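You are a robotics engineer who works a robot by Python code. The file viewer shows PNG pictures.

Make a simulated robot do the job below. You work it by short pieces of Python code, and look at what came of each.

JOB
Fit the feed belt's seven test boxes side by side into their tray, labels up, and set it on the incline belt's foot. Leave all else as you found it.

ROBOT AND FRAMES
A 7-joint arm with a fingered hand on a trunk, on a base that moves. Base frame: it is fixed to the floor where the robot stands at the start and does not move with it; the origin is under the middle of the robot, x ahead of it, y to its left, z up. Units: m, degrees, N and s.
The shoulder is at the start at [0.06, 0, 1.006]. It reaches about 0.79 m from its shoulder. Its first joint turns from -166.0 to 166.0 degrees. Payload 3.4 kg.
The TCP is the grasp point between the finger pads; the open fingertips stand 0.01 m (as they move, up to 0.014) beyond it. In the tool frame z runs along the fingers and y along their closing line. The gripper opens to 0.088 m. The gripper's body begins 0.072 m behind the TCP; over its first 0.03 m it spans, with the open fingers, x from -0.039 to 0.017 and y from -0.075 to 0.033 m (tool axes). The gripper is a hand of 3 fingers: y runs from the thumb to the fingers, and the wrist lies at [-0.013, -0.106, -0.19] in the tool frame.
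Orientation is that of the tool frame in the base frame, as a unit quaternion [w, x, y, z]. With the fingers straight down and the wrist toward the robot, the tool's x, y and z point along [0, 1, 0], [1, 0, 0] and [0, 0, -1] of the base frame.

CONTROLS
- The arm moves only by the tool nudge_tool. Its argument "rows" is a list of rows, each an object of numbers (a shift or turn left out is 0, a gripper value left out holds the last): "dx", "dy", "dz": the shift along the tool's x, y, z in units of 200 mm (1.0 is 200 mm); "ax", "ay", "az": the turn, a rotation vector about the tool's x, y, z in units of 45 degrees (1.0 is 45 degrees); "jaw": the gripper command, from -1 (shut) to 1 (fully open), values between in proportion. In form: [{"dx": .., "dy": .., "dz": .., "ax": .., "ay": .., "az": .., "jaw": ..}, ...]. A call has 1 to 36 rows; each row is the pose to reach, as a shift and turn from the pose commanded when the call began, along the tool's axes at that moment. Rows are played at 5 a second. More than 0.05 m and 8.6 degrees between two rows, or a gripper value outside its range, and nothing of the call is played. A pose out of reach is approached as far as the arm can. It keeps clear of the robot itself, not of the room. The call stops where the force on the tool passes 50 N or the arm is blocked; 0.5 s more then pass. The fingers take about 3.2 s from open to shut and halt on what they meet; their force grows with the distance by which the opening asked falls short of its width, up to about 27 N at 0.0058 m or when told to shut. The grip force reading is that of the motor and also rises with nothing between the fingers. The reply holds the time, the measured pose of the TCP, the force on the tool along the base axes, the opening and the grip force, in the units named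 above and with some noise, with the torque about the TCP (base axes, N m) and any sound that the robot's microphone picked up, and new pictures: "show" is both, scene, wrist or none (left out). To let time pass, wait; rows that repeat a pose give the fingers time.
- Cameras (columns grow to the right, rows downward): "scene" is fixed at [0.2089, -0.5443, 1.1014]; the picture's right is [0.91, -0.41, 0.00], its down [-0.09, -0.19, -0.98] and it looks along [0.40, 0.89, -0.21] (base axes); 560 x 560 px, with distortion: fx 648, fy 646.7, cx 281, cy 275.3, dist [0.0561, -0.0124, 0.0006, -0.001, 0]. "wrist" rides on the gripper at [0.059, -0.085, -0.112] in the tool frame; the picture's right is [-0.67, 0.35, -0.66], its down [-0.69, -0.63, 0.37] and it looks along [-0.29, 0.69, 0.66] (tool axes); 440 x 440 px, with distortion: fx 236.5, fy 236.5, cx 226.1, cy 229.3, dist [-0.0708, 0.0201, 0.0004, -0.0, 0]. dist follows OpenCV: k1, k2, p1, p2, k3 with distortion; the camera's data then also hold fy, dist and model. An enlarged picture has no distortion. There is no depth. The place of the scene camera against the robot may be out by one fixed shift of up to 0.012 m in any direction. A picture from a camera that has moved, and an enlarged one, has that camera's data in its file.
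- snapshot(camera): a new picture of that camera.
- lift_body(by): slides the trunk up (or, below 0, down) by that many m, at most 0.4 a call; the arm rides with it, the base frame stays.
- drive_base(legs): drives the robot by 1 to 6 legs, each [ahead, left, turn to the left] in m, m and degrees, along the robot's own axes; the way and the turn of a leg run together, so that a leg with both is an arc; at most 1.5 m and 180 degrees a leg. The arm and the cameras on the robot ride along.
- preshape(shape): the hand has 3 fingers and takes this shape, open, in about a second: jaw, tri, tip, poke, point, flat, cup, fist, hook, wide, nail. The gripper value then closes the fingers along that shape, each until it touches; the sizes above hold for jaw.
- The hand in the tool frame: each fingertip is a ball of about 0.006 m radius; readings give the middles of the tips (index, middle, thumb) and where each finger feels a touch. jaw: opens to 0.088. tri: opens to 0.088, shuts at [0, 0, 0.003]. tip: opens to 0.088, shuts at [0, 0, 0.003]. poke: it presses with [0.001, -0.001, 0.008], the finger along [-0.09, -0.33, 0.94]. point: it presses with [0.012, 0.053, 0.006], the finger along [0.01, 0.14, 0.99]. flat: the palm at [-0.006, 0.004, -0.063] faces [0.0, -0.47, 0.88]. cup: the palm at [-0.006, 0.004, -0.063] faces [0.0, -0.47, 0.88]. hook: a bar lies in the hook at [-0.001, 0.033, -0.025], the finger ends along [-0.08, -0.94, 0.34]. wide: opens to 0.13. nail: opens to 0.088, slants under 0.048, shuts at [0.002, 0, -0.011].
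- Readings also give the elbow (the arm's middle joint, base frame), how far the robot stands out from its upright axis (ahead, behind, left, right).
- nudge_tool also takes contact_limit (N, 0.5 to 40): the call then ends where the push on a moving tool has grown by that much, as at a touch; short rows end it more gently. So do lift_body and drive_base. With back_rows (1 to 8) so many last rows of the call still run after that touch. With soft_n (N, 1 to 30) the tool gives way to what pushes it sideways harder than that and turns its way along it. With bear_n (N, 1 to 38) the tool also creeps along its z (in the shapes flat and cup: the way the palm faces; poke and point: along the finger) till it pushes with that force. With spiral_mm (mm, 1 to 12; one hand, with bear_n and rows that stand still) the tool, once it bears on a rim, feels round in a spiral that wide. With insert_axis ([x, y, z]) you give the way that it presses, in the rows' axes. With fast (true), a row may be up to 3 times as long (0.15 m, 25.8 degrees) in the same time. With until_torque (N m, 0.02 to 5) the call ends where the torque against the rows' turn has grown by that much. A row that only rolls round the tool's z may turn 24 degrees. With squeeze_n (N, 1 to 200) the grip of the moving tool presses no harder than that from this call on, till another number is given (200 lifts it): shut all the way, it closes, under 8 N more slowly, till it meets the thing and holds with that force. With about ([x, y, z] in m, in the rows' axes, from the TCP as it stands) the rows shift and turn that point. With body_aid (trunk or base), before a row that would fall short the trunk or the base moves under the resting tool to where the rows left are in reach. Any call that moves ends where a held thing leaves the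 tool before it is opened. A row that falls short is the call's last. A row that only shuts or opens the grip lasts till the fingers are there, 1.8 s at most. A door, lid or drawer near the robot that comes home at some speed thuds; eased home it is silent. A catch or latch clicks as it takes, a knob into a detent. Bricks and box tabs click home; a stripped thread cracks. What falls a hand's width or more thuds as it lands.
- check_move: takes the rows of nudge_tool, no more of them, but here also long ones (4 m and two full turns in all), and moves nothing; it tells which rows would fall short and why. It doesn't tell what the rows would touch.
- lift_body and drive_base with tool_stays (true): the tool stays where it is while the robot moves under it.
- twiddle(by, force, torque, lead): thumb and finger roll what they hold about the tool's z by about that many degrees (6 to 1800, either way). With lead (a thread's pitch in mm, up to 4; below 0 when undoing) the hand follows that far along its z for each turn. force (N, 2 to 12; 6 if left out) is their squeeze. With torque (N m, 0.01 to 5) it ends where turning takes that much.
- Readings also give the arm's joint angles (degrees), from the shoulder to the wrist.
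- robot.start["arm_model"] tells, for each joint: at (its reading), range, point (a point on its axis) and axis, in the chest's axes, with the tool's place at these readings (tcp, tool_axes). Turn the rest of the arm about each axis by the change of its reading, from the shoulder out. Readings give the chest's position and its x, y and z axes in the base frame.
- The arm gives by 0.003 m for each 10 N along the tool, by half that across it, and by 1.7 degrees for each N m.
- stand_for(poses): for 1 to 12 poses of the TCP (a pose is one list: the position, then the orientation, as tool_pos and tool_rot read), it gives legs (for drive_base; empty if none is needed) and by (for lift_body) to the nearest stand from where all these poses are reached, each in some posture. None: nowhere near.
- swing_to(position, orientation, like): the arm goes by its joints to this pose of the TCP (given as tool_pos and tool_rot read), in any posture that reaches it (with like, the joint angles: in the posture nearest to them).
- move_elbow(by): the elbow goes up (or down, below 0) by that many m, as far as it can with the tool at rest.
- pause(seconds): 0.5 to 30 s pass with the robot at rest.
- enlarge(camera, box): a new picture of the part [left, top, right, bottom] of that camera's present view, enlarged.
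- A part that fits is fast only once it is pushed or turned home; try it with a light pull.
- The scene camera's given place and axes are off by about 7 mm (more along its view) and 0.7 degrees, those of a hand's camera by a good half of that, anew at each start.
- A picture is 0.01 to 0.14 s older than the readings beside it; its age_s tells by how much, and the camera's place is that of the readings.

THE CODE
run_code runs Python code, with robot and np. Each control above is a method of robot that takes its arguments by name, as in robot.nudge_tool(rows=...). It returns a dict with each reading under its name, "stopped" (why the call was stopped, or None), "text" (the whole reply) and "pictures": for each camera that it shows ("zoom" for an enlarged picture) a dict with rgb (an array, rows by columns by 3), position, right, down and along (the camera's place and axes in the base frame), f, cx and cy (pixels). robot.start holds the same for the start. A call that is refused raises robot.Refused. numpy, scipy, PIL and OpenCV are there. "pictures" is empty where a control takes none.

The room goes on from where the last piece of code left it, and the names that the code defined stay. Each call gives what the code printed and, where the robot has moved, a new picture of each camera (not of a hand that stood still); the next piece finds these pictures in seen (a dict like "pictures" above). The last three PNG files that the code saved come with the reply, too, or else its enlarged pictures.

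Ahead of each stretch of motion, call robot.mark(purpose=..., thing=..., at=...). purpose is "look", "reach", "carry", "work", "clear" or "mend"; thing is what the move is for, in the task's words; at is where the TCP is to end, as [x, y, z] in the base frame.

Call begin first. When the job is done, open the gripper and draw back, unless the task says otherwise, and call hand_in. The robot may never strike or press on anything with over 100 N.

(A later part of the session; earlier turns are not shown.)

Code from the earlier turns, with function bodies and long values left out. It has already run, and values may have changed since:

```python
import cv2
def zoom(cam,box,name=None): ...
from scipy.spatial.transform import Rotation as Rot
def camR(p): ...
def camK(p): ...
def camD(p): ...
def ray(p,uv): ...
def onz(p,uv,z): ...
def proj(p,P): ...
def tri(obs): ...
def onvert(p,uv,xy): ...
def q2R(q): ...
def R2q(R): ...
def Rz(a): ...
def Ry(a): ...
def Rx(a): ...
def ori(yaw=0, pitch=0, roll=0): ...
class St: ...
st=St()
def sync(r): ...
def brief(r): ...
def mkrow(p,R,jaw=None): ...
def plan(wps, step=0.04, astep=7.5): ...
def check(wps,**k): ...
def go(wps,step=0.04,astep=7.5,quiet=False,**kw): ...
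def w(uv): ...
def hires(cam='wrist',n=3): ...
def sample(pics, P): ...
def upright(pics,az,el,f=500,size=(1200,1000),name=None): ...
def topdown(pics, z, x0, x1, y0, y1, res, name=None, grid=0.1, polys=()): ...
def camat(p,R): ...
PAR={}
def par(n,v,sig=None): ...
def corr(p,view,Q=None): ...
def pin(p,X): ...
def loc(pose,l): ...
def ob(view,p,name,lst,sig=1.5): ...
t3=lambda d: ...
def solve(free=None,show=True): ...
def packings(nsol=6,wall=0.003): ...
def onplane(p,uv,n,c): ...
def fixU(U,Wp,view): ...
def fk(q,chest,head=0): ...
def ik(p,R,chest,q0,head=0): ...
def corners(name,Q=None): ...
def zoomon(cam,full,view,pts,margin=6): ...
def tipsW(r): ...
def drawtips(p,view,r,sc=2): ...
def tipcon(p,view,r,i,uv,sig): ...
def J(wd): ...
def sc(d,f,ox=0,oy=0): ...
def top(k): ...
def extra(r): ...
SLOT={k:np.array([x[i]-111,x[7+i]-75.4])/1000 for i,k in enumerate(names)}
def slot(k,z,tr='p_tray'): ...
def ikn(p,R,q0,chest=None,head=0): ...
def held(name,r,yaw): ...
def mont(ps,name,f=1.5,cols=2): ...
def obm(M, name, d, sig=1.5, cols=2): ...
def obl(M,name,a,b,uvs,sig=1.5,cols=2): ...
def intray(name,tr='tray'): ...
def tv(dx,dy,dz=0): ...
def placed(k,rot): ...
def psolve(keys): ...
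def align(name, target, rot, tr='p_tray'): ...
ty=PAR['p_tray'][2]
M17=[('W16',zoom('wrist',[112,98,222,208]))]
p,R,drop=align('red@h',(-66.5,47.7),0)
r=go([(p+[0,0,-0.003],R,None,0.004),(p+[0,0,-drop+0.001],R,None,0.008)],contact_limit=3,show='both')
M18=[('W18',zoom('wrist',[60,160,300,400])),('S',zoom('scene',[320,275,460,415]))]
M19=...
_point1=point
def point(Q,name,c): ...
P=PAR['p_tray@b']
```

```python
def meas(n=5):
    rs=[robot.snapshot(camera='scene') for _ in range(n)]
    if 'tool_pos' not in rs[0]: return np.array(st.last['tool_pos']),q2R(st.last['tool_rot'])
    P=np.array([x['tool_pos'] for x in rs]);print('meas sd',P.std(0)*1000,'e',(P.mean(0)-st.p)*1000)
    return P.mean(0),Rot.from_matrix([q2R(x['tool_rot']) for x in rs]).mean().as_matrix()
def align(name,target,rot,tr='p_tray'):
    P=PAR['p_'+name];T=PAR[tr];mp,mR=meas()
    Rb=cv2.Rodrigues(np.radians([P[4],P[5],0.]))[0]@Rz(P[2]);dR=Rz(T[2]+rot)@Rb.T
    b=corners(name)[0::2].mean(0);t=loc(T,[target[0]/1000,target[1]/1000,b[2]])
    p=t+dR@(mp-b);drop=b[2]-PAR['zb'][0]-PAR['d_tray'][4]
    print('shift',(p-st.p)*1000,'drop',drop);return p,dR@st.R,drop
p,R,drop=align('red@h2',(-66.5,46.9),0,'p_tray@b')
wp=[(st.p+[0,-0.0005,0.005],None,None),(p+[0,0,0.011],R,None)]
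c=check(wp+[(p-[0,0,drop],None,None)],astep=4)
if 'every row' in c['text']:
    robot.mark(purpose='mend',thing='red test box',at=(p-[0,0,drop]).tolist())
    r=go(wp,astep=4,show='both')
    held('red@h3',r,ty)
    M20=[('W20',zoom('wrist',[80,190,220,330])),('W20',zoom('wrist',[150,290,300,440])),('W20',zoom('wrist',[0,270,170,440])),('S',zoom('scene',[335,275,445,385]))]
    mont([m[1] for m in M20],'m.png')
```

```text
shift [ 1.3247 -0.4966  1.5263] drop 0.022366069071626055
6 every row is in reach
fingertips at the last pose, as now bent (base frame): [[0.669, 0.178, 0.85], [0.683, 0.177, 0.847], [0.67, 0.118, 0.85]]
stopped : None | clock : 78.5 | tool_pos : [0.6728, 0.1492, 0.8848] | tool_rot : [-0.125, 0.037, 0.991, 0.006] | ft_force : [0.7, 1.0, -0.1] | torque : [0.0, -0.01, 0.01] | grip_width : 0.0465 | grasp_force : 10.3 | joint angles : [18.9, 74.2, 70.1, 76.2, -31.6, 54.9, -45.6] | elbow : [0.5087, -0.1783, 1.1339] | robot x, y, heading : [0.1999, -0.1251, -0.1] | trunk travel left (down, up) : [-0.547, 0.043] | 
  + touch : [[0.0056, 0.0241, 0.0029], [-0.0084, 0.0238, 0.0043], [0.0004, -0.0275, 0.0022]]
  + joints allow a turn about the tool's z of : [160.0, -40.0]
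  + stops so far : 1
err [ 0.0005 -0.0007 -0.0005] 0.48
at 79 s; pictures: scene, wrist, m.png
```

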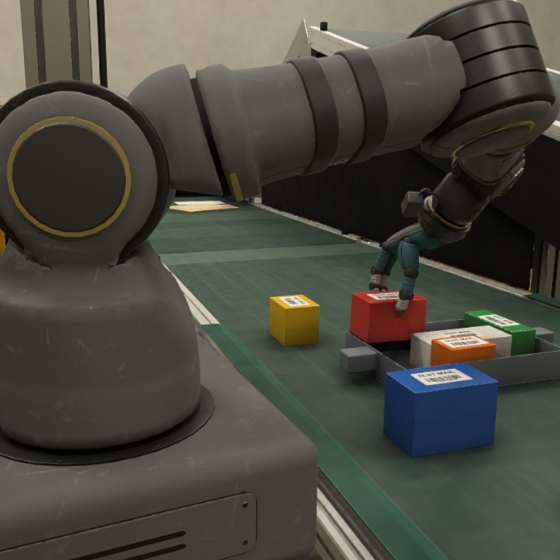

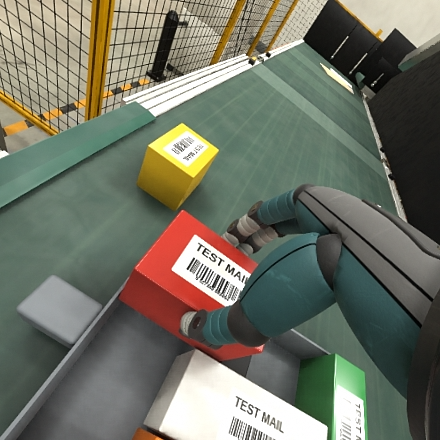

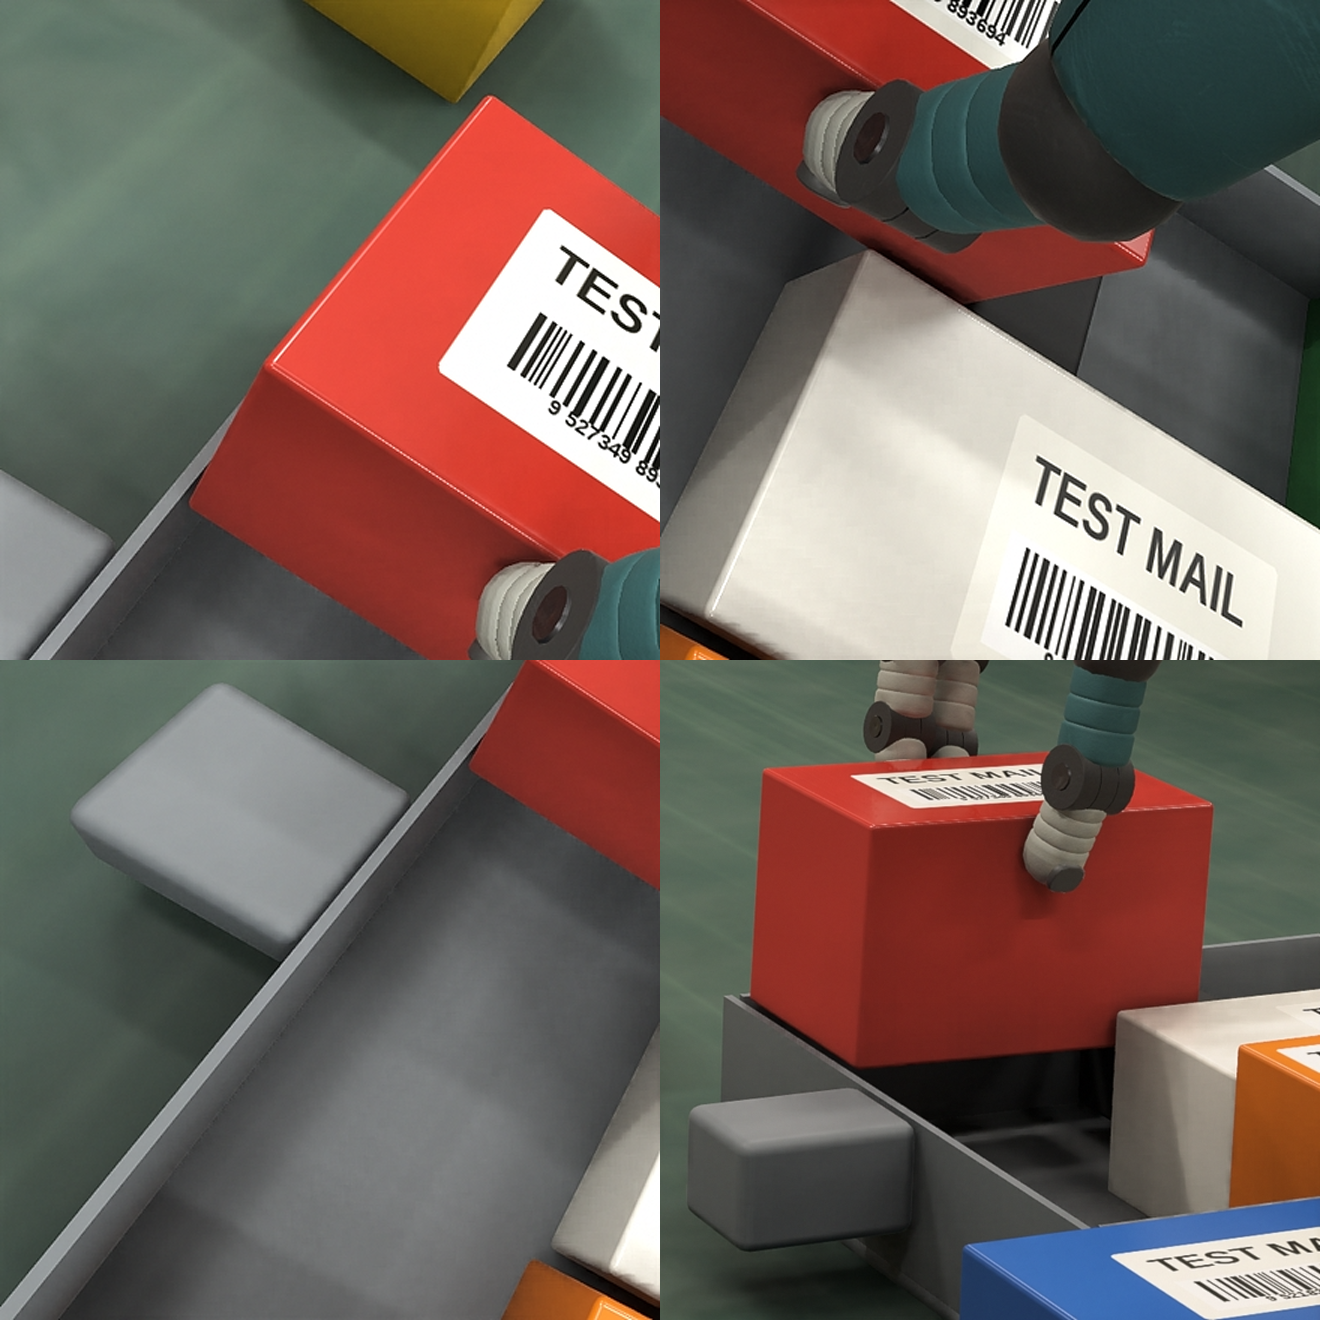

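```python
obm(M20,'red@h3',[('--t',(268,364)),('-+t',(490,94)),('--b',(188,506)),('+-t',(1146,266)),('-+t',(763,770)),('--t',(870,828)),('+-t',(1214,804)),('-+b',(749,1002)),('--b',(858,1069))])
obl(M20,'red@h3','--b','+-b',[(438,659),(1110,1047)]);obl(M20,'red@h3','+-t','+-b',[(975,303),(1199,1000)]);obl(M20,'red@h3','-+t','++t',[(659,213)])
obm(M20,'tray@b',[('-+t',(724,996))]);obl(M20,'tray@b','--t','-+t',[(240,403),(32,659),(0,1311)],2);obl(M20,'in@b','--t','-+t',[(222,440),(48,659),(14,1319)],3)
obm(M20,'white@t#b',[('-+t',(871,249)),('-+b',(786,284)),('--t',(707,614)),('-+t',(1117,1013))]);obm(M20,'yellow',{'+-b':(454,105)})
obm(M20,'orange@t#b',[('-+t',(597,1297)),('-+b',(534,1260))])
psolve(['p_tray','p_tray@b','p_red@h3','W20']);intray('red@h3','tray@b')
print(robot.snapshot(camera='scene').keys())
```

```text
p_tray [ 0.7353  0.0963 -4.1909] +- [0.0004 0.0004 0.088 ]
p_tray@b [ 0.7355  0.0961 -4.3071] +- [0.0004 0.0005 0.1597]
p_red@h3 [ 0.6724  0.1485 -4.4442  0.8918  0.141   1.3505] +- [0.0004 0.0005 0.2329 0.001  0.2684 0.2431]
W20 [-0.0002  0.0005 -0.0001 -0.002  -0.0093  0.0338] +- [0.0005 0.0005 0.0004 0.0993 0.101  0.104 ]
bad S0 red (-1, -1, 0) [-6.3273  0.2912]
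rms 0.7224830289171227
red@h3 bottom centre [-68.0706  47.5506  36.7385] top centre [-66.8158  47.5144  89.6985] yaw -0.14 
  X [-109.8  -26.4] Y [21.4 73.7] inner [110.6  75.4]
dict_keys(['stopped', 'text', 'taken', 'pictures'])
at 79 s; pictures: none, as the robot has not moved
```

```python
def meas(): return np.array(st.last['tool_pos']),q2R(st.last['tool_rot'])
p,R,drop=align('red@h3',(-66.9,47.0),0,'p_tray@b')
robot.mark(purpose='carry',thing='red test box',at=(p-[0,0,drop]).tolist())
r=go([(p+[0,0,-0.001],R,None,0.004),(p+[0,0,-drop+0.001],R,None,0.004)],contact_limit=2.5,show='both')
M21=[('W21',zoom('wrist',[60,160,300,400])),('S',zoom('scene',[320,275,460,415]))]
mont([m[1] for m in M21],'m.png')
```

```text
shift [ 0.5158 -1.226  -0.502 ] drop 0.03319543161839612
stopped : None | clock : 81.0 | tool_pos : [0.6732, 0.1488, 0.852] | tool_rot : [-0.111, 0.038, 0.993, 0.004] | ft_force : [1.1, 0.6, -0.2] | torque : [0.02, -0.02, -0.03] | grip_width : 0.0467 | grasp_force : 10.2 | joint angles : [18.6, 76.6, 67.5, 77.2, -33.4, 50.6, -47.5] | elbow : [0.5133, -0.1779, 1.1206] | robot x, y, heading : [0.1999, -0.1251, -0.1] | trunk travel left (down, up) : [-0.547, 0.043] | 
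  + touch : [[0.0051, 0.0243, 0.0031], [-0.0096, 0.024, 0.004], [0.0002, -0.0278, 0.0018]]
  + joints allow a turn about the tool's z of : [160.0, -40.0]
  + stops so far : 1
err [ 0.0004  0.0001 -0.0006] 0.45
at 81 s; pictures: scene, wrist, m.png
```

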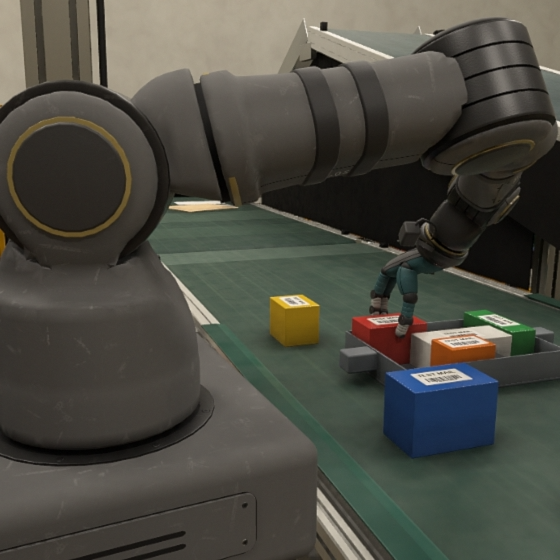

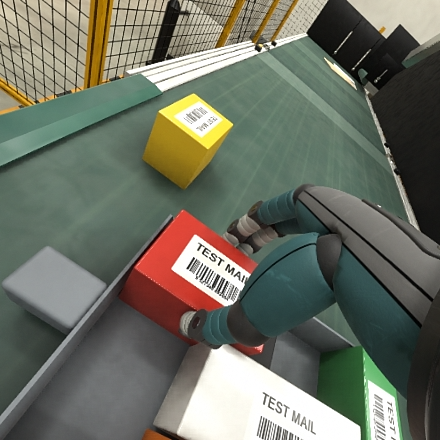

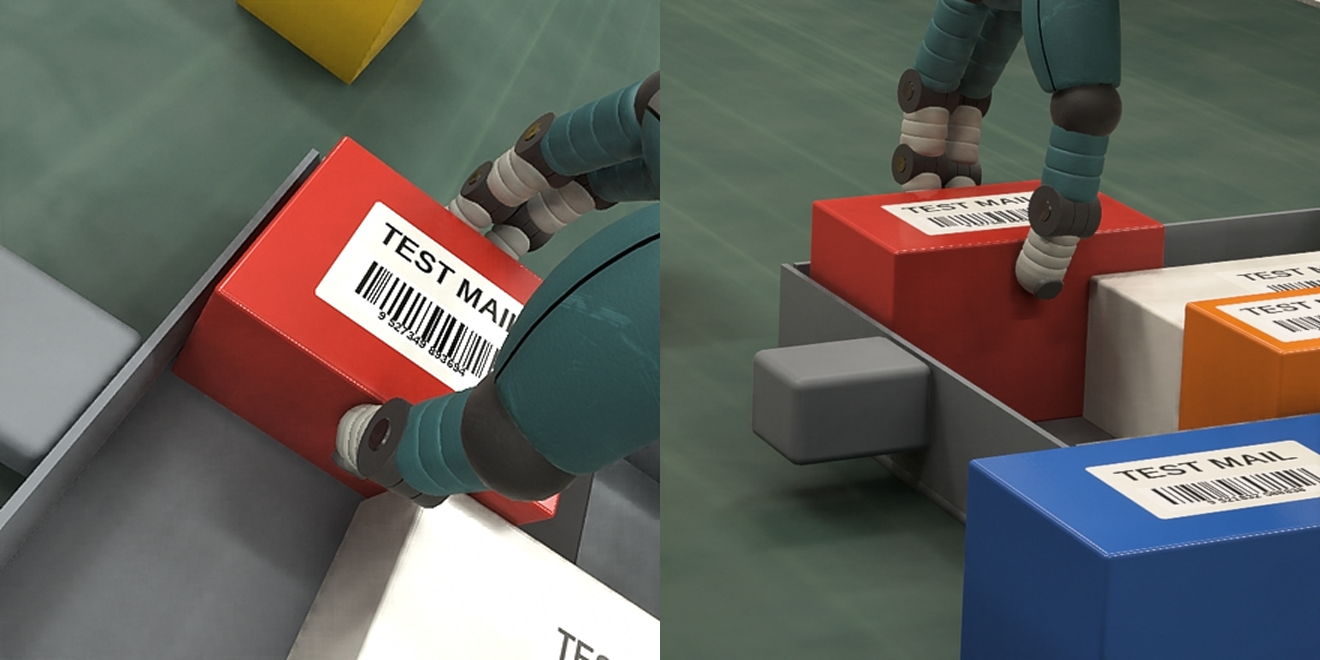

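```python
robot.mark(purpose='clear',thing='red test box',at=(st.p+[0,0,0.05]).tolist())
r=go([(None,None,J(0.068))],quiet=True)
g=PAR['p_yellow'];gy=loc(g,[0,0,top('yellow')-0.0035]);Ry_=ori(g[2]+90);print(g,PAR['d_yellow'])
wp=[(st.p+[0,0,0.018],None,None),(st.p+[-0.002,0.005,0.048],None,None),(gy+[0.003,-0.008,0.052],Ry_,1),(gy+[0,0,0.018],Ry_,None,0.026),(gy,None,None,0.009)]
c=check(wp)
if 'every row' in c['text']:
    robot.mark(purpose='reach',thing='yellow test box',at=gy.tolist())
    r=go(wp)
    if not r['stopped']:
        r=go([(None,None,-1)],squeeze_n=10,show='wrist');print(r['fingertips'])
M22=[('S',zoom('scene',[335,290,445,400])),('S',zoom('scene',[240,250,350,360]))];mont([m[1] for m in M22],'m.png')
```

```text
[ 0.5997  0.2868 -4.2239] [0.0525 0.0674 0.0572]
10 every row is in reach
fingertips at the last pose, as now bent (base frame): [[0.598, 0.326, 0.853], [0.612, 0.326, 0.852], [0.597, 0.246, 0.854]]
stopped : None | clock : 84.7 | tool_pos : [0.6001, 0.2869, 0.8545] | tool_rot : [0.001, 0.039, 0.999, 0.0] | ft_force : [0.8, 0.8, 0.7] | torque : [0.0, -0.02, -0.02] | grip_width : 0.0881 | grasp_force : 0.0 | joint angles : [-3.0, 63.8, 57.4, 87.2, -43.6, 26.7, -22.3] | elbow : [0.4995, -0.0854, 1.1718] | robot x, y, heading : [0.1999, -0.1251, -0.1] | trunk travel left (down, up) : [-0.547, 0.043] | 
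  + joints allow a turn about the tool's z of : [140.0, -60.0]
  + stops so far : 1
err [ 0.0004  0.0001 -0.0013] 0.27
stopped : None | clock : 86.3 | tool_pos : [0.6001, 0.2868, 0.8543] | tool_rot : [0.001, 0.039, 0.999, 0.0] | ft_force : [-0.8, -0.4, -0.4] | torque : [0.02, -0.02, 0.02] | grip_width : 0.0621 | grasp_force : 10.4 | joint angles : [-3.0, 63.8, 57.4, 87.2, -43.7, 26.6, -22.2] | elbow : [0.4995, -0.0854, 1.1718] | robot x, y, heading : [0.1999, -0.1251, -0.1] | trunk travel left (down, up) : [-0.547, 0.043] | 
  + mean force : [-0.1, -0.11, 0.12]
  + touch : [[0.0049, 0.0337, 0.0028], [-0.0093, 0.0339, 0.0024], [-0.0003, -0.0344, 0.0032]]
  + joints allow a turn about the tool's z of : [140.0, -60.0]
  + stops so far : 1
err [ 0.0004  0.     -0.0015] 0.27
[[0.0061, 0.0362, 0.0032], [-0.0087, 0.0384, 0.0026], [-0.0001, -0.038, 0.0027]]
at 86 s; pictures: scene, wrist, m.png
```

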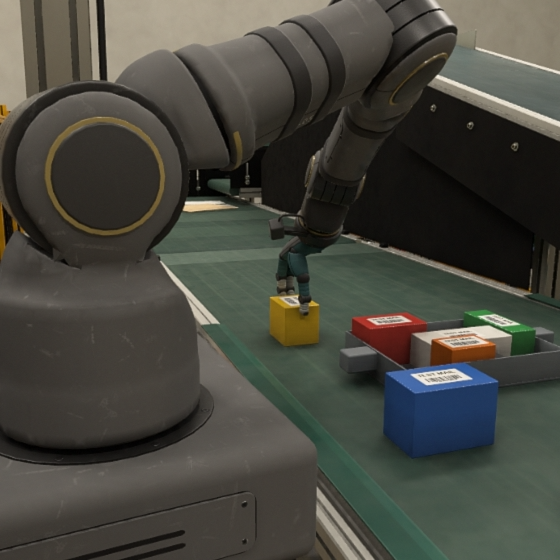

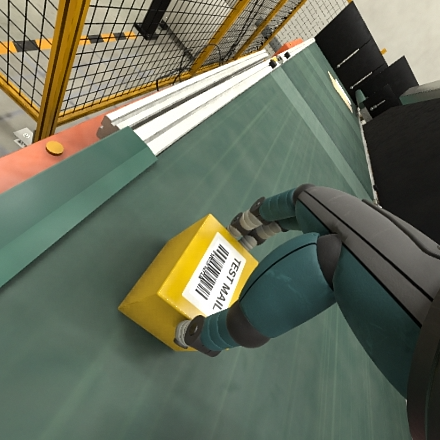

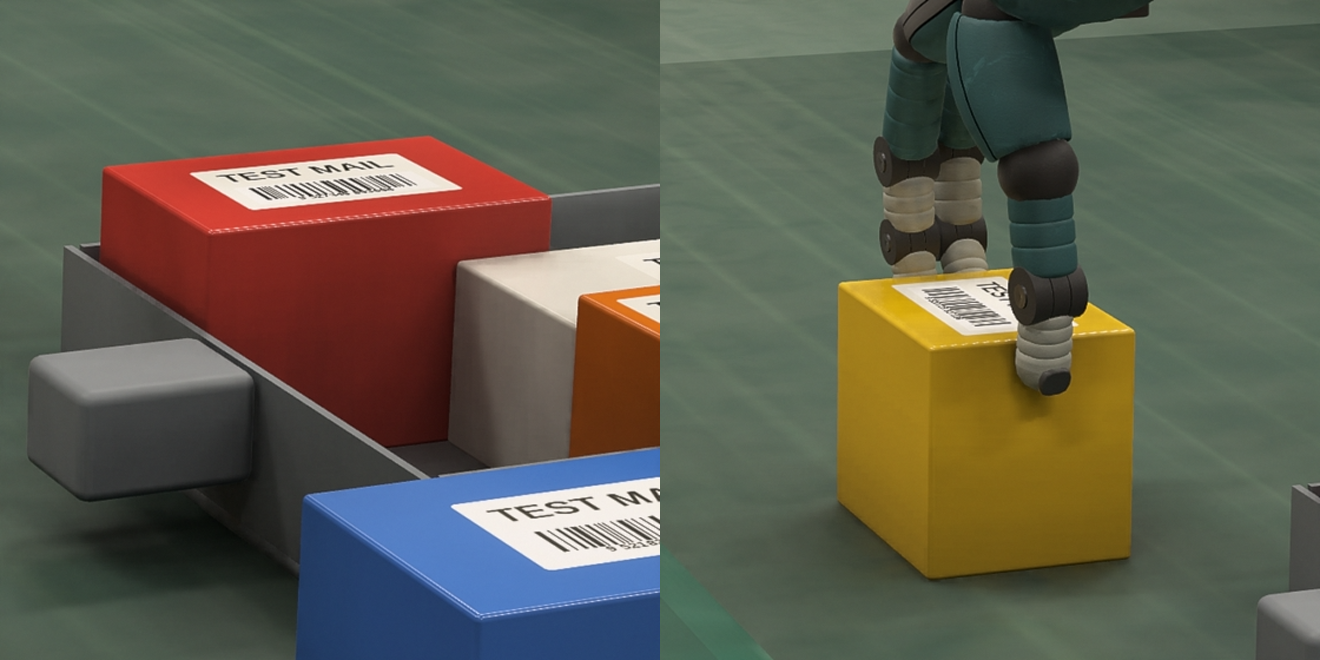

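```python
placed('red',0)
obm(M22,'red@t#b',[('-+t',(103,168)),('--t',(211,234)),('+-t',(552,197)),('++t',(430,135))]);obm(M22,'tray@b',{'-+t':(64,246)})
SLOT['yellow']=np.array([0.0357,0.0469]);ty=PAR['p_tray@b'][2]
h=slot('yellow',gy[2]+0.054,'p_tray@b')
wp=[(gy+[0,0,0.026],None,None,0.013),(gy+[0.02,-0.01,0.07],ori(78),None,0.03),(h+[-0.012,0.015,0.022],ori(ty+3),None),(h+[0,0,0.008],ori(ty),None),(h,None,None,0.008)]
c=check(wp+[(h-[0,0,0.05],None,None)])
if 'every row' in c['text']:
    robot.mark(purpose='carry',thing='yellow test box',at=(h-[0,0,0.05]).tolist())
    r=go(wp,show='both')
    held('yellow@h',r,ty-90)
    M23=[('W23',zoom('wrist',[105,200,265,360])),('W23',zoom('wrist',[0,150,170,320])),('W23',zoom('wrist',[0,260,180,440])),('S',zoom('scene',[405,255,525,375]))]
    mont([m[1] for m in M23],'m.png')
```

```text
19 every row is in reach
fingertips at the last pose, as now bent (base frame): [[0.812, 0.142, 0.857], [0.812, 0.128, 0.857], [0.737, 0.143, 0.857]]
stopped : None | clock : 90.3 | tool_pos : [0.7741, 0.1393, 0.9096] | tool_rot : [-0.001, 0.733, 0.68, 0.001] | ft_force : [-0.3, -0.9, -1.4] | torque : [0.03, -0.01, 0.03] | grip_width : 0.0617 | grasp_force : 9.7 | joint angles : [-28.6, 44.0, 6.0, 78.8, -47.0, 35.0, 70.4] | elbow : [0.4379, -0.0279, 1.2381] | robot x, y, heading : [0.1999, -0.1251, -0.1] | trunk travel left (down, up) : [-0.547, 0.043] | 
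  + touch : [[0.0048, 0.033, 0.0033], [-0.009, 0.0344, 0.0026], [-0.0002, -0.0349, 0.0028]]
  + joints allow a turn about the tool's z of : [50.0, -100.0]
  + stops so far : 1
err [-0.0005 -0.0009 -0.0002] 0.16
at 90 s; pictures: scene, wrist, m.png
```

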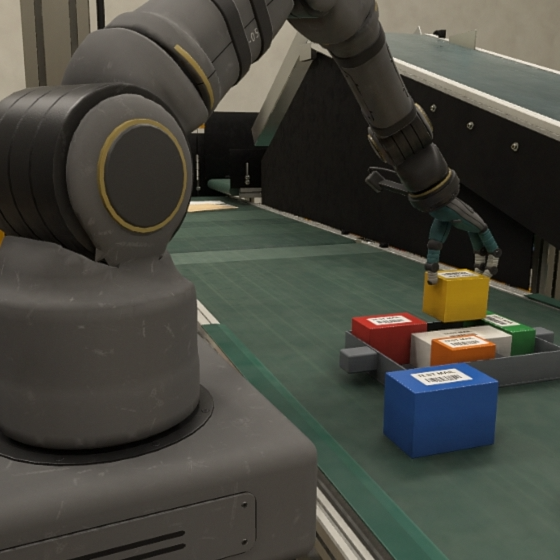

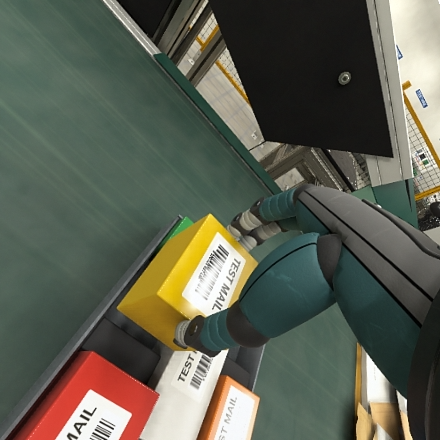

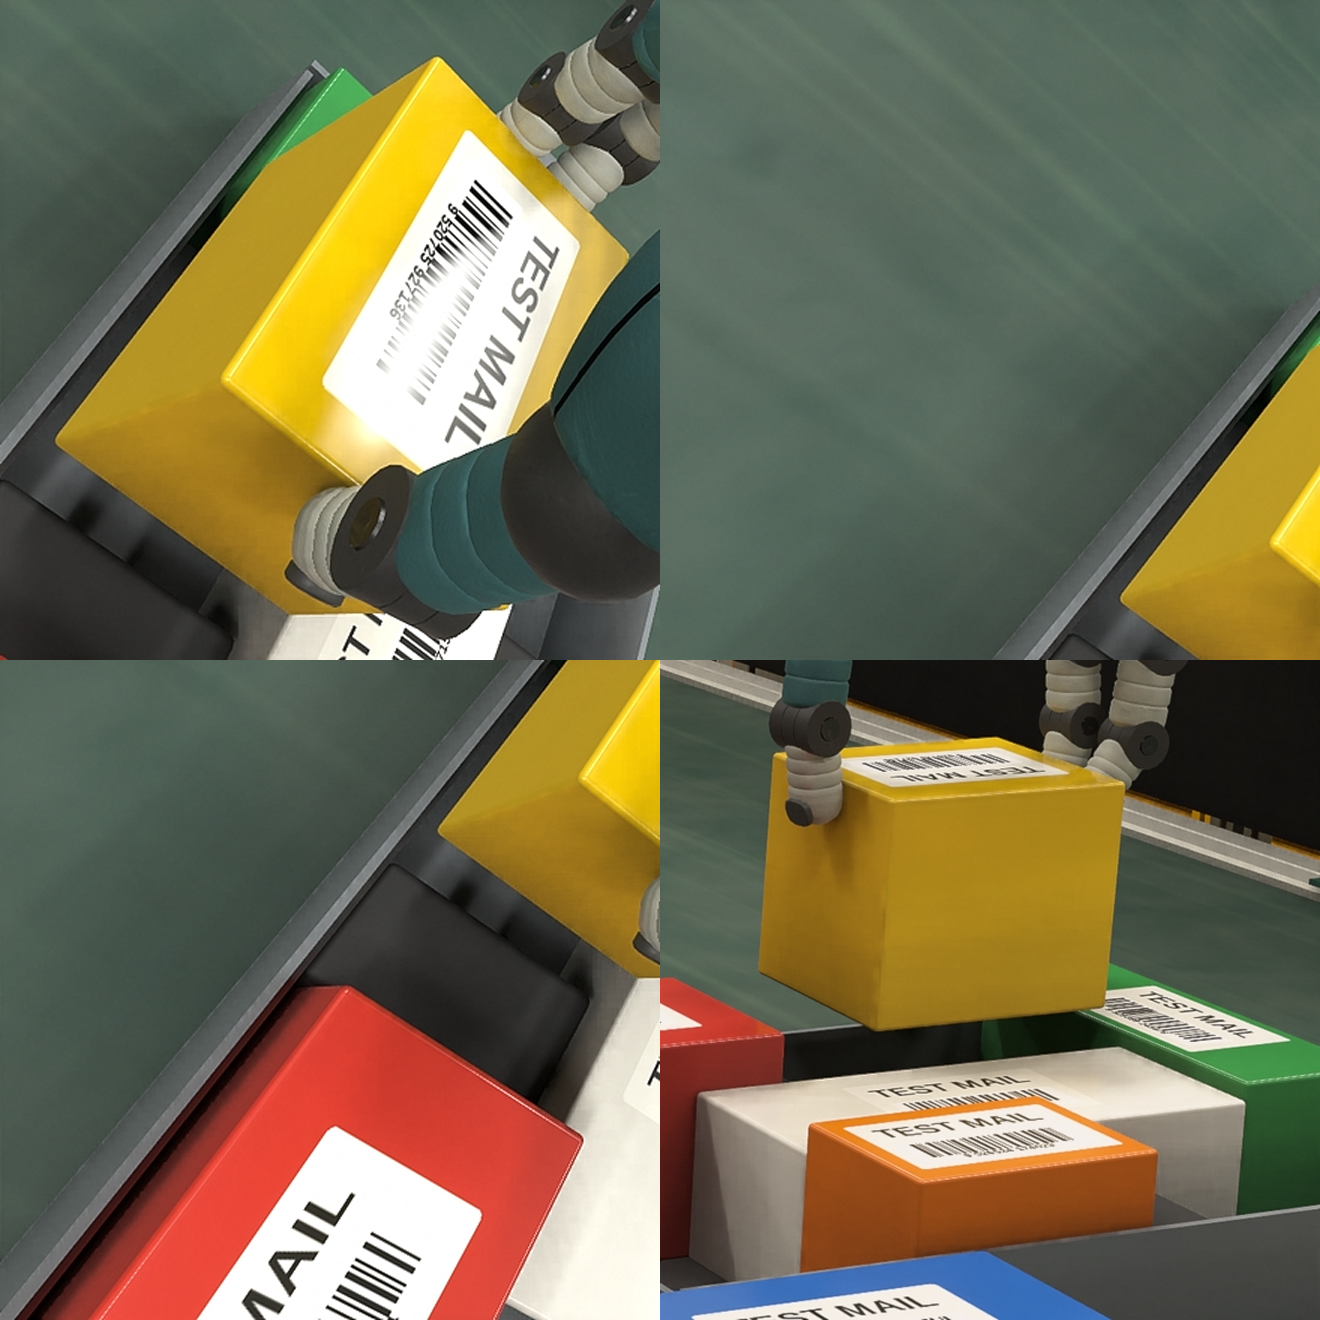

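```python
obm(M23,'yellow@h',[('--t',(221,380)),('-+t',(436,54)),('++t',(630,252)),('--b',(53,442)),('-+b',(268,164)),('+-b',(288,616)),('--t',(772,755)),('+-t',(891,802)),('++t',(1126,784)),('-+t',(998,737)),('--b',(758,971)),('+-b',(877,1032)),('++b',(1105,1007))])
obm(M23,'green@t#b',[('+-t',(342,67)),('-+t',(1247,1084))]);obm(M23,'tray@b',{'++t':(316,59)});obl(M23,'in@b','-+t','++t',[(0,468),(543,661),(3,1319)],2)
obm(M23,'red@t#b',[('++t',(347,985)),('+-t',(584,1139)),('+-t',(784,1035))]);obm(M23,'white@t#b',[('-+t',(698,1094)),('+-t',(1247,1102)),('++t',(1121,1046))])
obl(M23,'A@b','++t','+-t',[(20,487),(215,622)],3)
psolve(['p_tray','p_tray@b','p_yellow@h','d_yellow','blkA','W23']);intray('green@t');intray('red@t');intray('yellow@h','tray@b')
```

```text
d_yellow [0.0525 0.0671 0.0572] +- [0.0002 0.0003 0.0002]
p_tray [ 0.7353  0.0963 -4.196 ] +- [0.0004 0.0003 0.0868]
blkA [-0.0113  0.0226  0.055   0.0329] +- [0.0002 0.0003 0.0003 0.0003]
p_tray@b [ 0.7357  0.0964 -4.3427] +- [0.0004 0.0004 0.1326]
p_yellow@h [  0.7749   0.1409 -94.0742   0.9138   1.1248   0.0795] +- [0.0005 0.0005 0.2259 0.001  0.2357 0.2015]
W23 [ 0.0003  0.0002  0.0004  0.0735  0.0165 -0.0847] +- [0.0004 0.0005 0.0005 0.1063 0.1031 0.115 ]
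bad S0 red (-1, -1, 0) [-6.4789  0.6542]
rms 0.7189761609456558
green@t bottom centre [89.844  23.0181  3.7362] top centre [89.844  23.0181 48.921 ] yaw 89.9 
  X [ 71.2 108.5] Y [-28.1  74.1] inner [110.7  75.5]
red@t bottom centre [-66.7748  45.0391   3.7362] top centre [-66.7748  45.0391  56.9773] yaw -0.35 
  X [-108.6  -25. ] Y [18.8 71.3] inner [110.7  75.5]
yellow@h bottom centre [35.5821 48.4992 54.6439] top centre [ 35.7461  47.3863 111.7993] yaw -89.73 
  X [ 1.9 69.2] Y [22.1 74.9] inner [110.7  75.5]
at 90 s; pictures: none, as the robot has not moved
```

```python
p,R,drop=align('yellow@h',(35.6,46.8),-90,'p_tray@b')
r=go([(p+[0,0,-0.001],R,None,0.004),(p+[0,0,-0.003],R,None,0.004),(p+[0,0,-0.025],R,None,0.004),(p+[0,0,-drop+0.003],R,None,0.005)],contact_limit=2.5,show='both')
M24=[('W24',zoom('wrist',[60,160,300,400])),('S',zoom('scene',[405,280,525,400]))]
mont([m[1] for m in M24],'m.png')
```

```text
shift [-0.6779 -1.5267 -0.1372] drop 0.05090766618212429
stopped : None | clock : 93.4 | tool_pos : [0.7746, 0.139, 0.8628] | tool_rot : [0.008, 0.733, 0.68, -0.007] | ft_force : [-0.3, -0.5, -0.2] | torque : [-0.01, 0.04, -0.04] | grip_width : 0.0615 | grasp_force : 9.9 | joint angles : [-31.7, 49.6, 1.9, 78.5, -50.4, 30.9, 76.1] | elbow : [0.4464, -0.0148, 1.2154] | robot x, y, heading : [0.1999, -0.1251, -0.1] | trunk travel left (down, up) : [-0.547, 0.043] | 
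  + touch : [[0.0051, 0.0328, 0.0035], [-0.0101, 0.0332, 0.0027], [0.0006, -0.034, 0.003]]
  + joints allow a turn about the tool's z of : [50.0, -100.0]
  + stops so far : 1
err [0.0007 0.0004 0.0011] 0.3
at 93 s; pictures: scene, wrist, m.png
```

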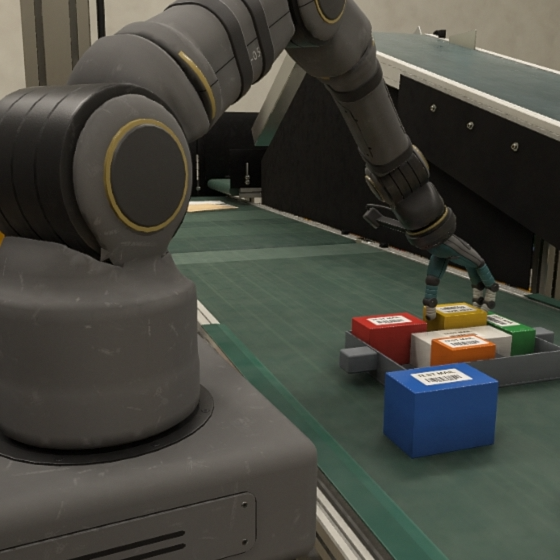

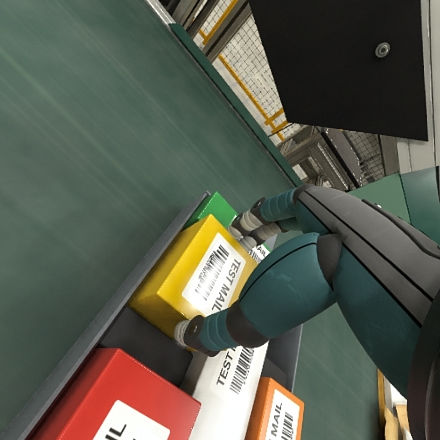

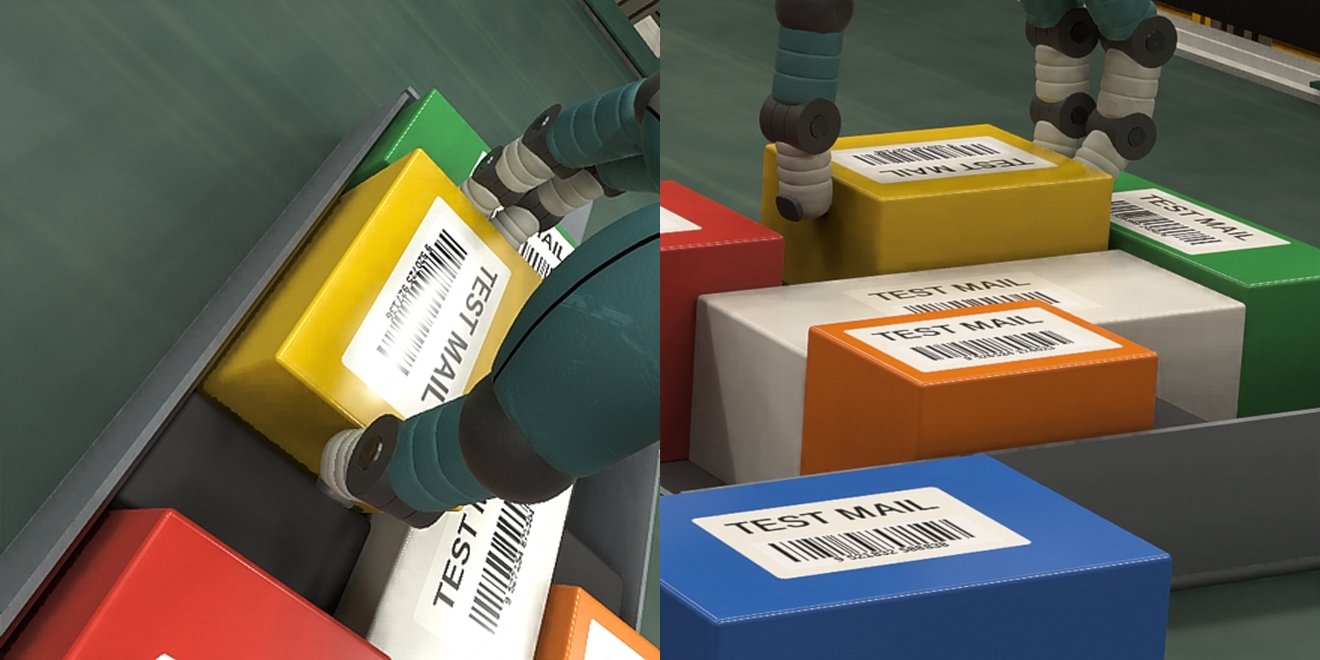

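```python
robot.mark(purpose='clear',thing='yellow test box',at=(st.p+[0,0,0.05]).tolist())
r=go([(None,None,J(0.080))],quiet=True)
g=PAR['p_purple'];gp=loc(g,[-0.002,0,top('purple')-0.0045]);Rp=ori(g[2]-90,0,24);print(g,PAR['d_purple'])
wp=[(st.p+[0,0,0.018],None,None),(st.p+[0,-0.01,0.05],None,None),([0.76,0.06,0.945],ori(-12,0,2),None),(gp+[-0.01,0.07,0.08],ori(g[2]-86,0,23),J(0.066)),(gp+[0,0.003,0.048],Rp,None),(gp+[0,0,0.018],None,None,0.03),(gp,None,None,0.009)]
c=check(wp)
if 'every row' in c['text']:
    robot.mark(purpose='reach',thing='purple test box',at=gp.tolist())
    r=go(wp)
    if not r['stopped']:
        r=go([(None,None,-1)],squeeze_n=10,show='wrist');print(r['fingertips'])
M25=[('S',zoom('scene',[410,280,560,430]))];mont([m[1] for m in M25],'m.png')
```

```text
[ 0.6932 -0.6681  6.0106] [0.0751 0.0419 0.0573]
27 every row is in reach
fingertips at the last pose, as now bent (base frame): [[0.701, -0.713, 0.85], [0.688, -0.714, 0.844], [0.687, -0.622, 0.849]]
stopped : None | clock : 100.6 | tool_pos : [0.6895, -0.6679, 0.8507] | tool_rot : [-0.014, 0.977, 0.051, 0.207] | ft_force : [0.1, -0.4, -0.3] | torque : [0.03, 0.0, 0.03] | grip_width : 0.0652 | grasp_force : 0.1 | joint angles : [59.7, 73.7, 16.5, 42.0, -30.3, 23.8, 54.2] | elbow : [0.3973, -0.3465, 1.1169] | robot x, y, heading : [0.1999, -0.1251, -0.1] | trunk travel left (down, up) : [-0.547, 0.043] | 
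  + joints allow a turn about the tool's z of : [10.0, -50.0]
  + stops so far : 1
err [-0.0017  0.0004 -0.0041] 0.36
stopped : None | clock : 102.4 | tool_pos : [0.6896, -0.6679, 0.8506] | tool_rot : [-0.014, 0.977, 0.051, 0.207] | ft_force : [0.9, 0.6, 0.1] | torque : [0.0, 0.02, -0.02] | grip_width : 0.0377 | grasp_force : 10.3 | joint angles : [59.7, 73.7, 16.4, 42.1, -30.3, 23.8, 54.3] | elbow : [0.3973, -0.3465, 1.1169] | robot x, y, heading : [0.1999, -0.1251, -0.1] | trunk travel left (down, up) : [-0.547, 0.043] | 
  + mean force : [0.02, 0.0, 0.07]
  + touch : [[0.0051, 0.0197, 0.0032], [-0.0093, 0.0189, 0.0032], [-0.0001, -0.0231, 0.0022]]
  + joints allow a turn about the tool's z of : [10.0, -50.0]
  + stops so far : 1
err [-0.0016  0.0004 -0.0042] 0.36
[[0.0049, 0.0223, 0.0033], [-0.0096, 0.0234, 0.004], [-0.0003, -0.0263, 0.0006]]
at 102 s; pictures: scene, wrist, m.png
```

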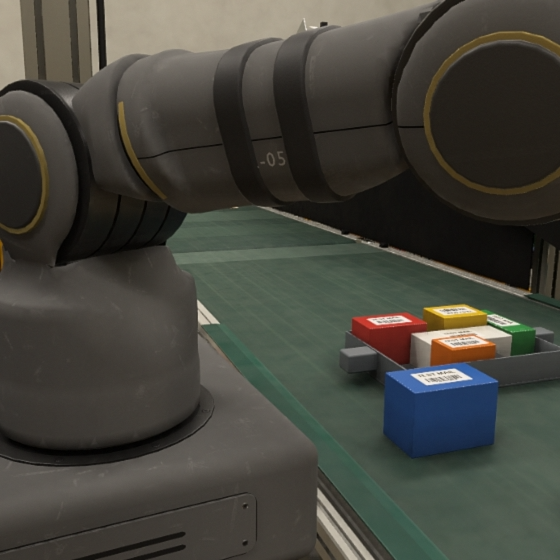

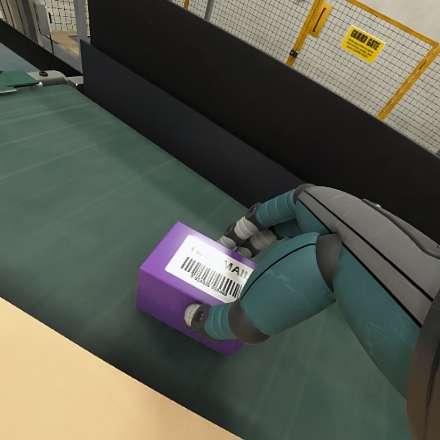

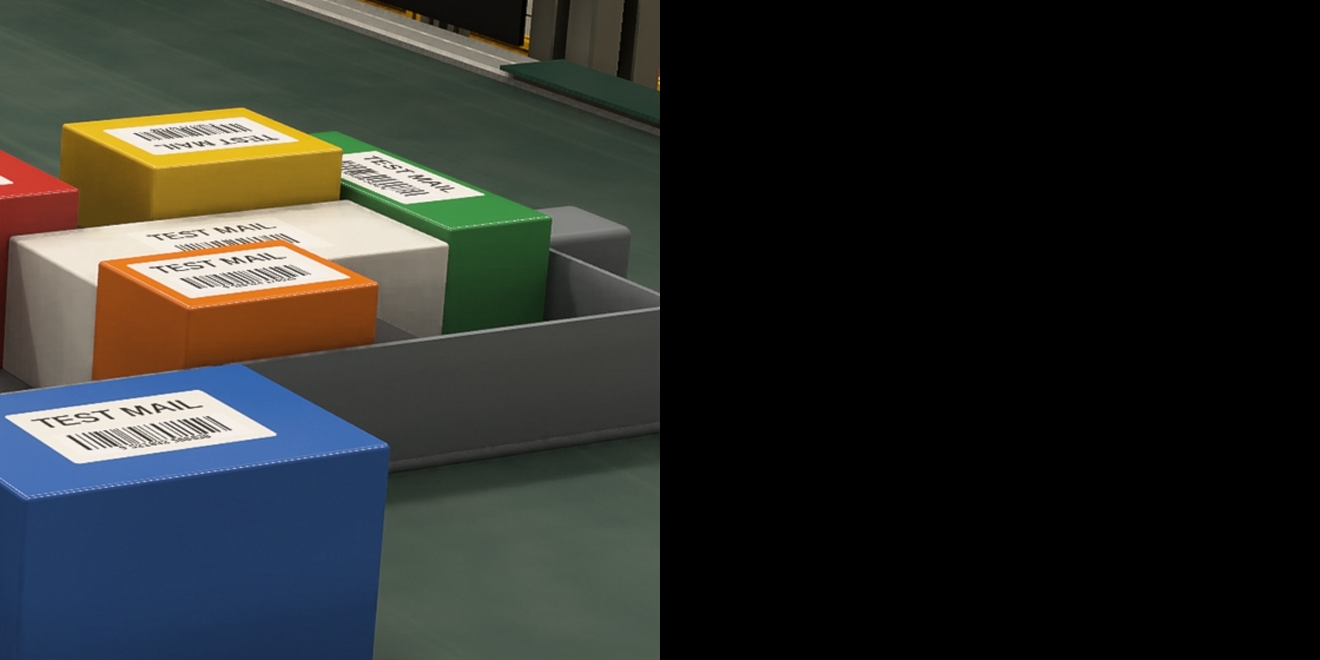

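```python
placed('yellow',-90)
obm(M25,'yellow@t#b',[('--t',(61,125)),('+-t',(154,168)),('++t',(343,150)),('-+t',(244,107))])
obm(M25,'green@t#b',[('-+t',(451,231)),('--t',(552,217))]);obm(M25,'white@t#b',[('-+t',(9,239)),('+-t',(449,244))]);obm(M25,'lugF@b',{'++t':(571,204),'+-t':(633,226)},3)
SLOT['purple']=np.array([0.0714,-0.0524]);ty=PAR['p_tray@b'][2]
h=slot('purple',0.8506+0.054,'p_tray@b')+tv(-3.6,-1.8);Rp2=ori(ty-90,0,24)
wp=[(gp+[0,0,0.026],None,None,0.013),(gp+[-0.002,0.005,0.08],None,None,0.03),(gp+[0,0.05,0.105],None,None),(h+[-0.01,-0.06,0.04],Rp2,None),(h+[0,0,0.016],None,None),(h,None,None,0.008)]
c=check(wp+[(h-[0,0,0.05],None,None)])
if 'every row' in c['text']:
    robot.mark(purpose='carry',thing='purple test box',at=(h-[0,0,0.047]).tolist())
    r=go(wp,show='both')
    held('purple@h',r,ty)
    M26=[('W26',zoom('wrist',[85,205,225,345])),('W26',zoom('wrist',[150,300,290,440])),('W26',zoom('wrist',[0,270,170,440])),('S',zoom('scene',[440,270,560,390]))]
    mont([m[1] for m in M26],'m.png')
```

```text
28 every row is in reach
fingertips at the last pose, as now bent (base frame): [[0.804, 0.014, 0.853], [0.791, 0.015, 0.848], [0.802, 0.064, 0.852]]
stopped : None | clock : 108.2 | tool_pos : [0.7977, 0.0383, 0.9048] | tool_rot : [0.007, 0.977, -0.037, 0.209] | ft_force : [0.6, 1.0, 0.0] | torque : [-0.02, 0.05, -0.04] | grip_width : 0.0375 | grasp_force : 9.8 | joint angles : [-32.3, 59.0, -2.4, 57.1, -42.3, 74.9, 149.0] | elbow : [0.4632, -0.0016, 1.1806] | robot x, y, heading : [0.1999, -0.1251, -0.1] | trunk travel left (down, up) : [-0.547, 0.043] | 
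  + touch : [[0.0042, 0.0188, 0.0032], [-0.0087, 0.019, 0.0035], [-0.0015, -0.0238, 0.0021]]
  + joints allow a turn about the tool's z of : [30.0, -110.0]
  + stops so far : 1
err [-0.0015  0.0011  0.0002] 0.18
at 108 s; pictures: scene, wrist, m.png
```

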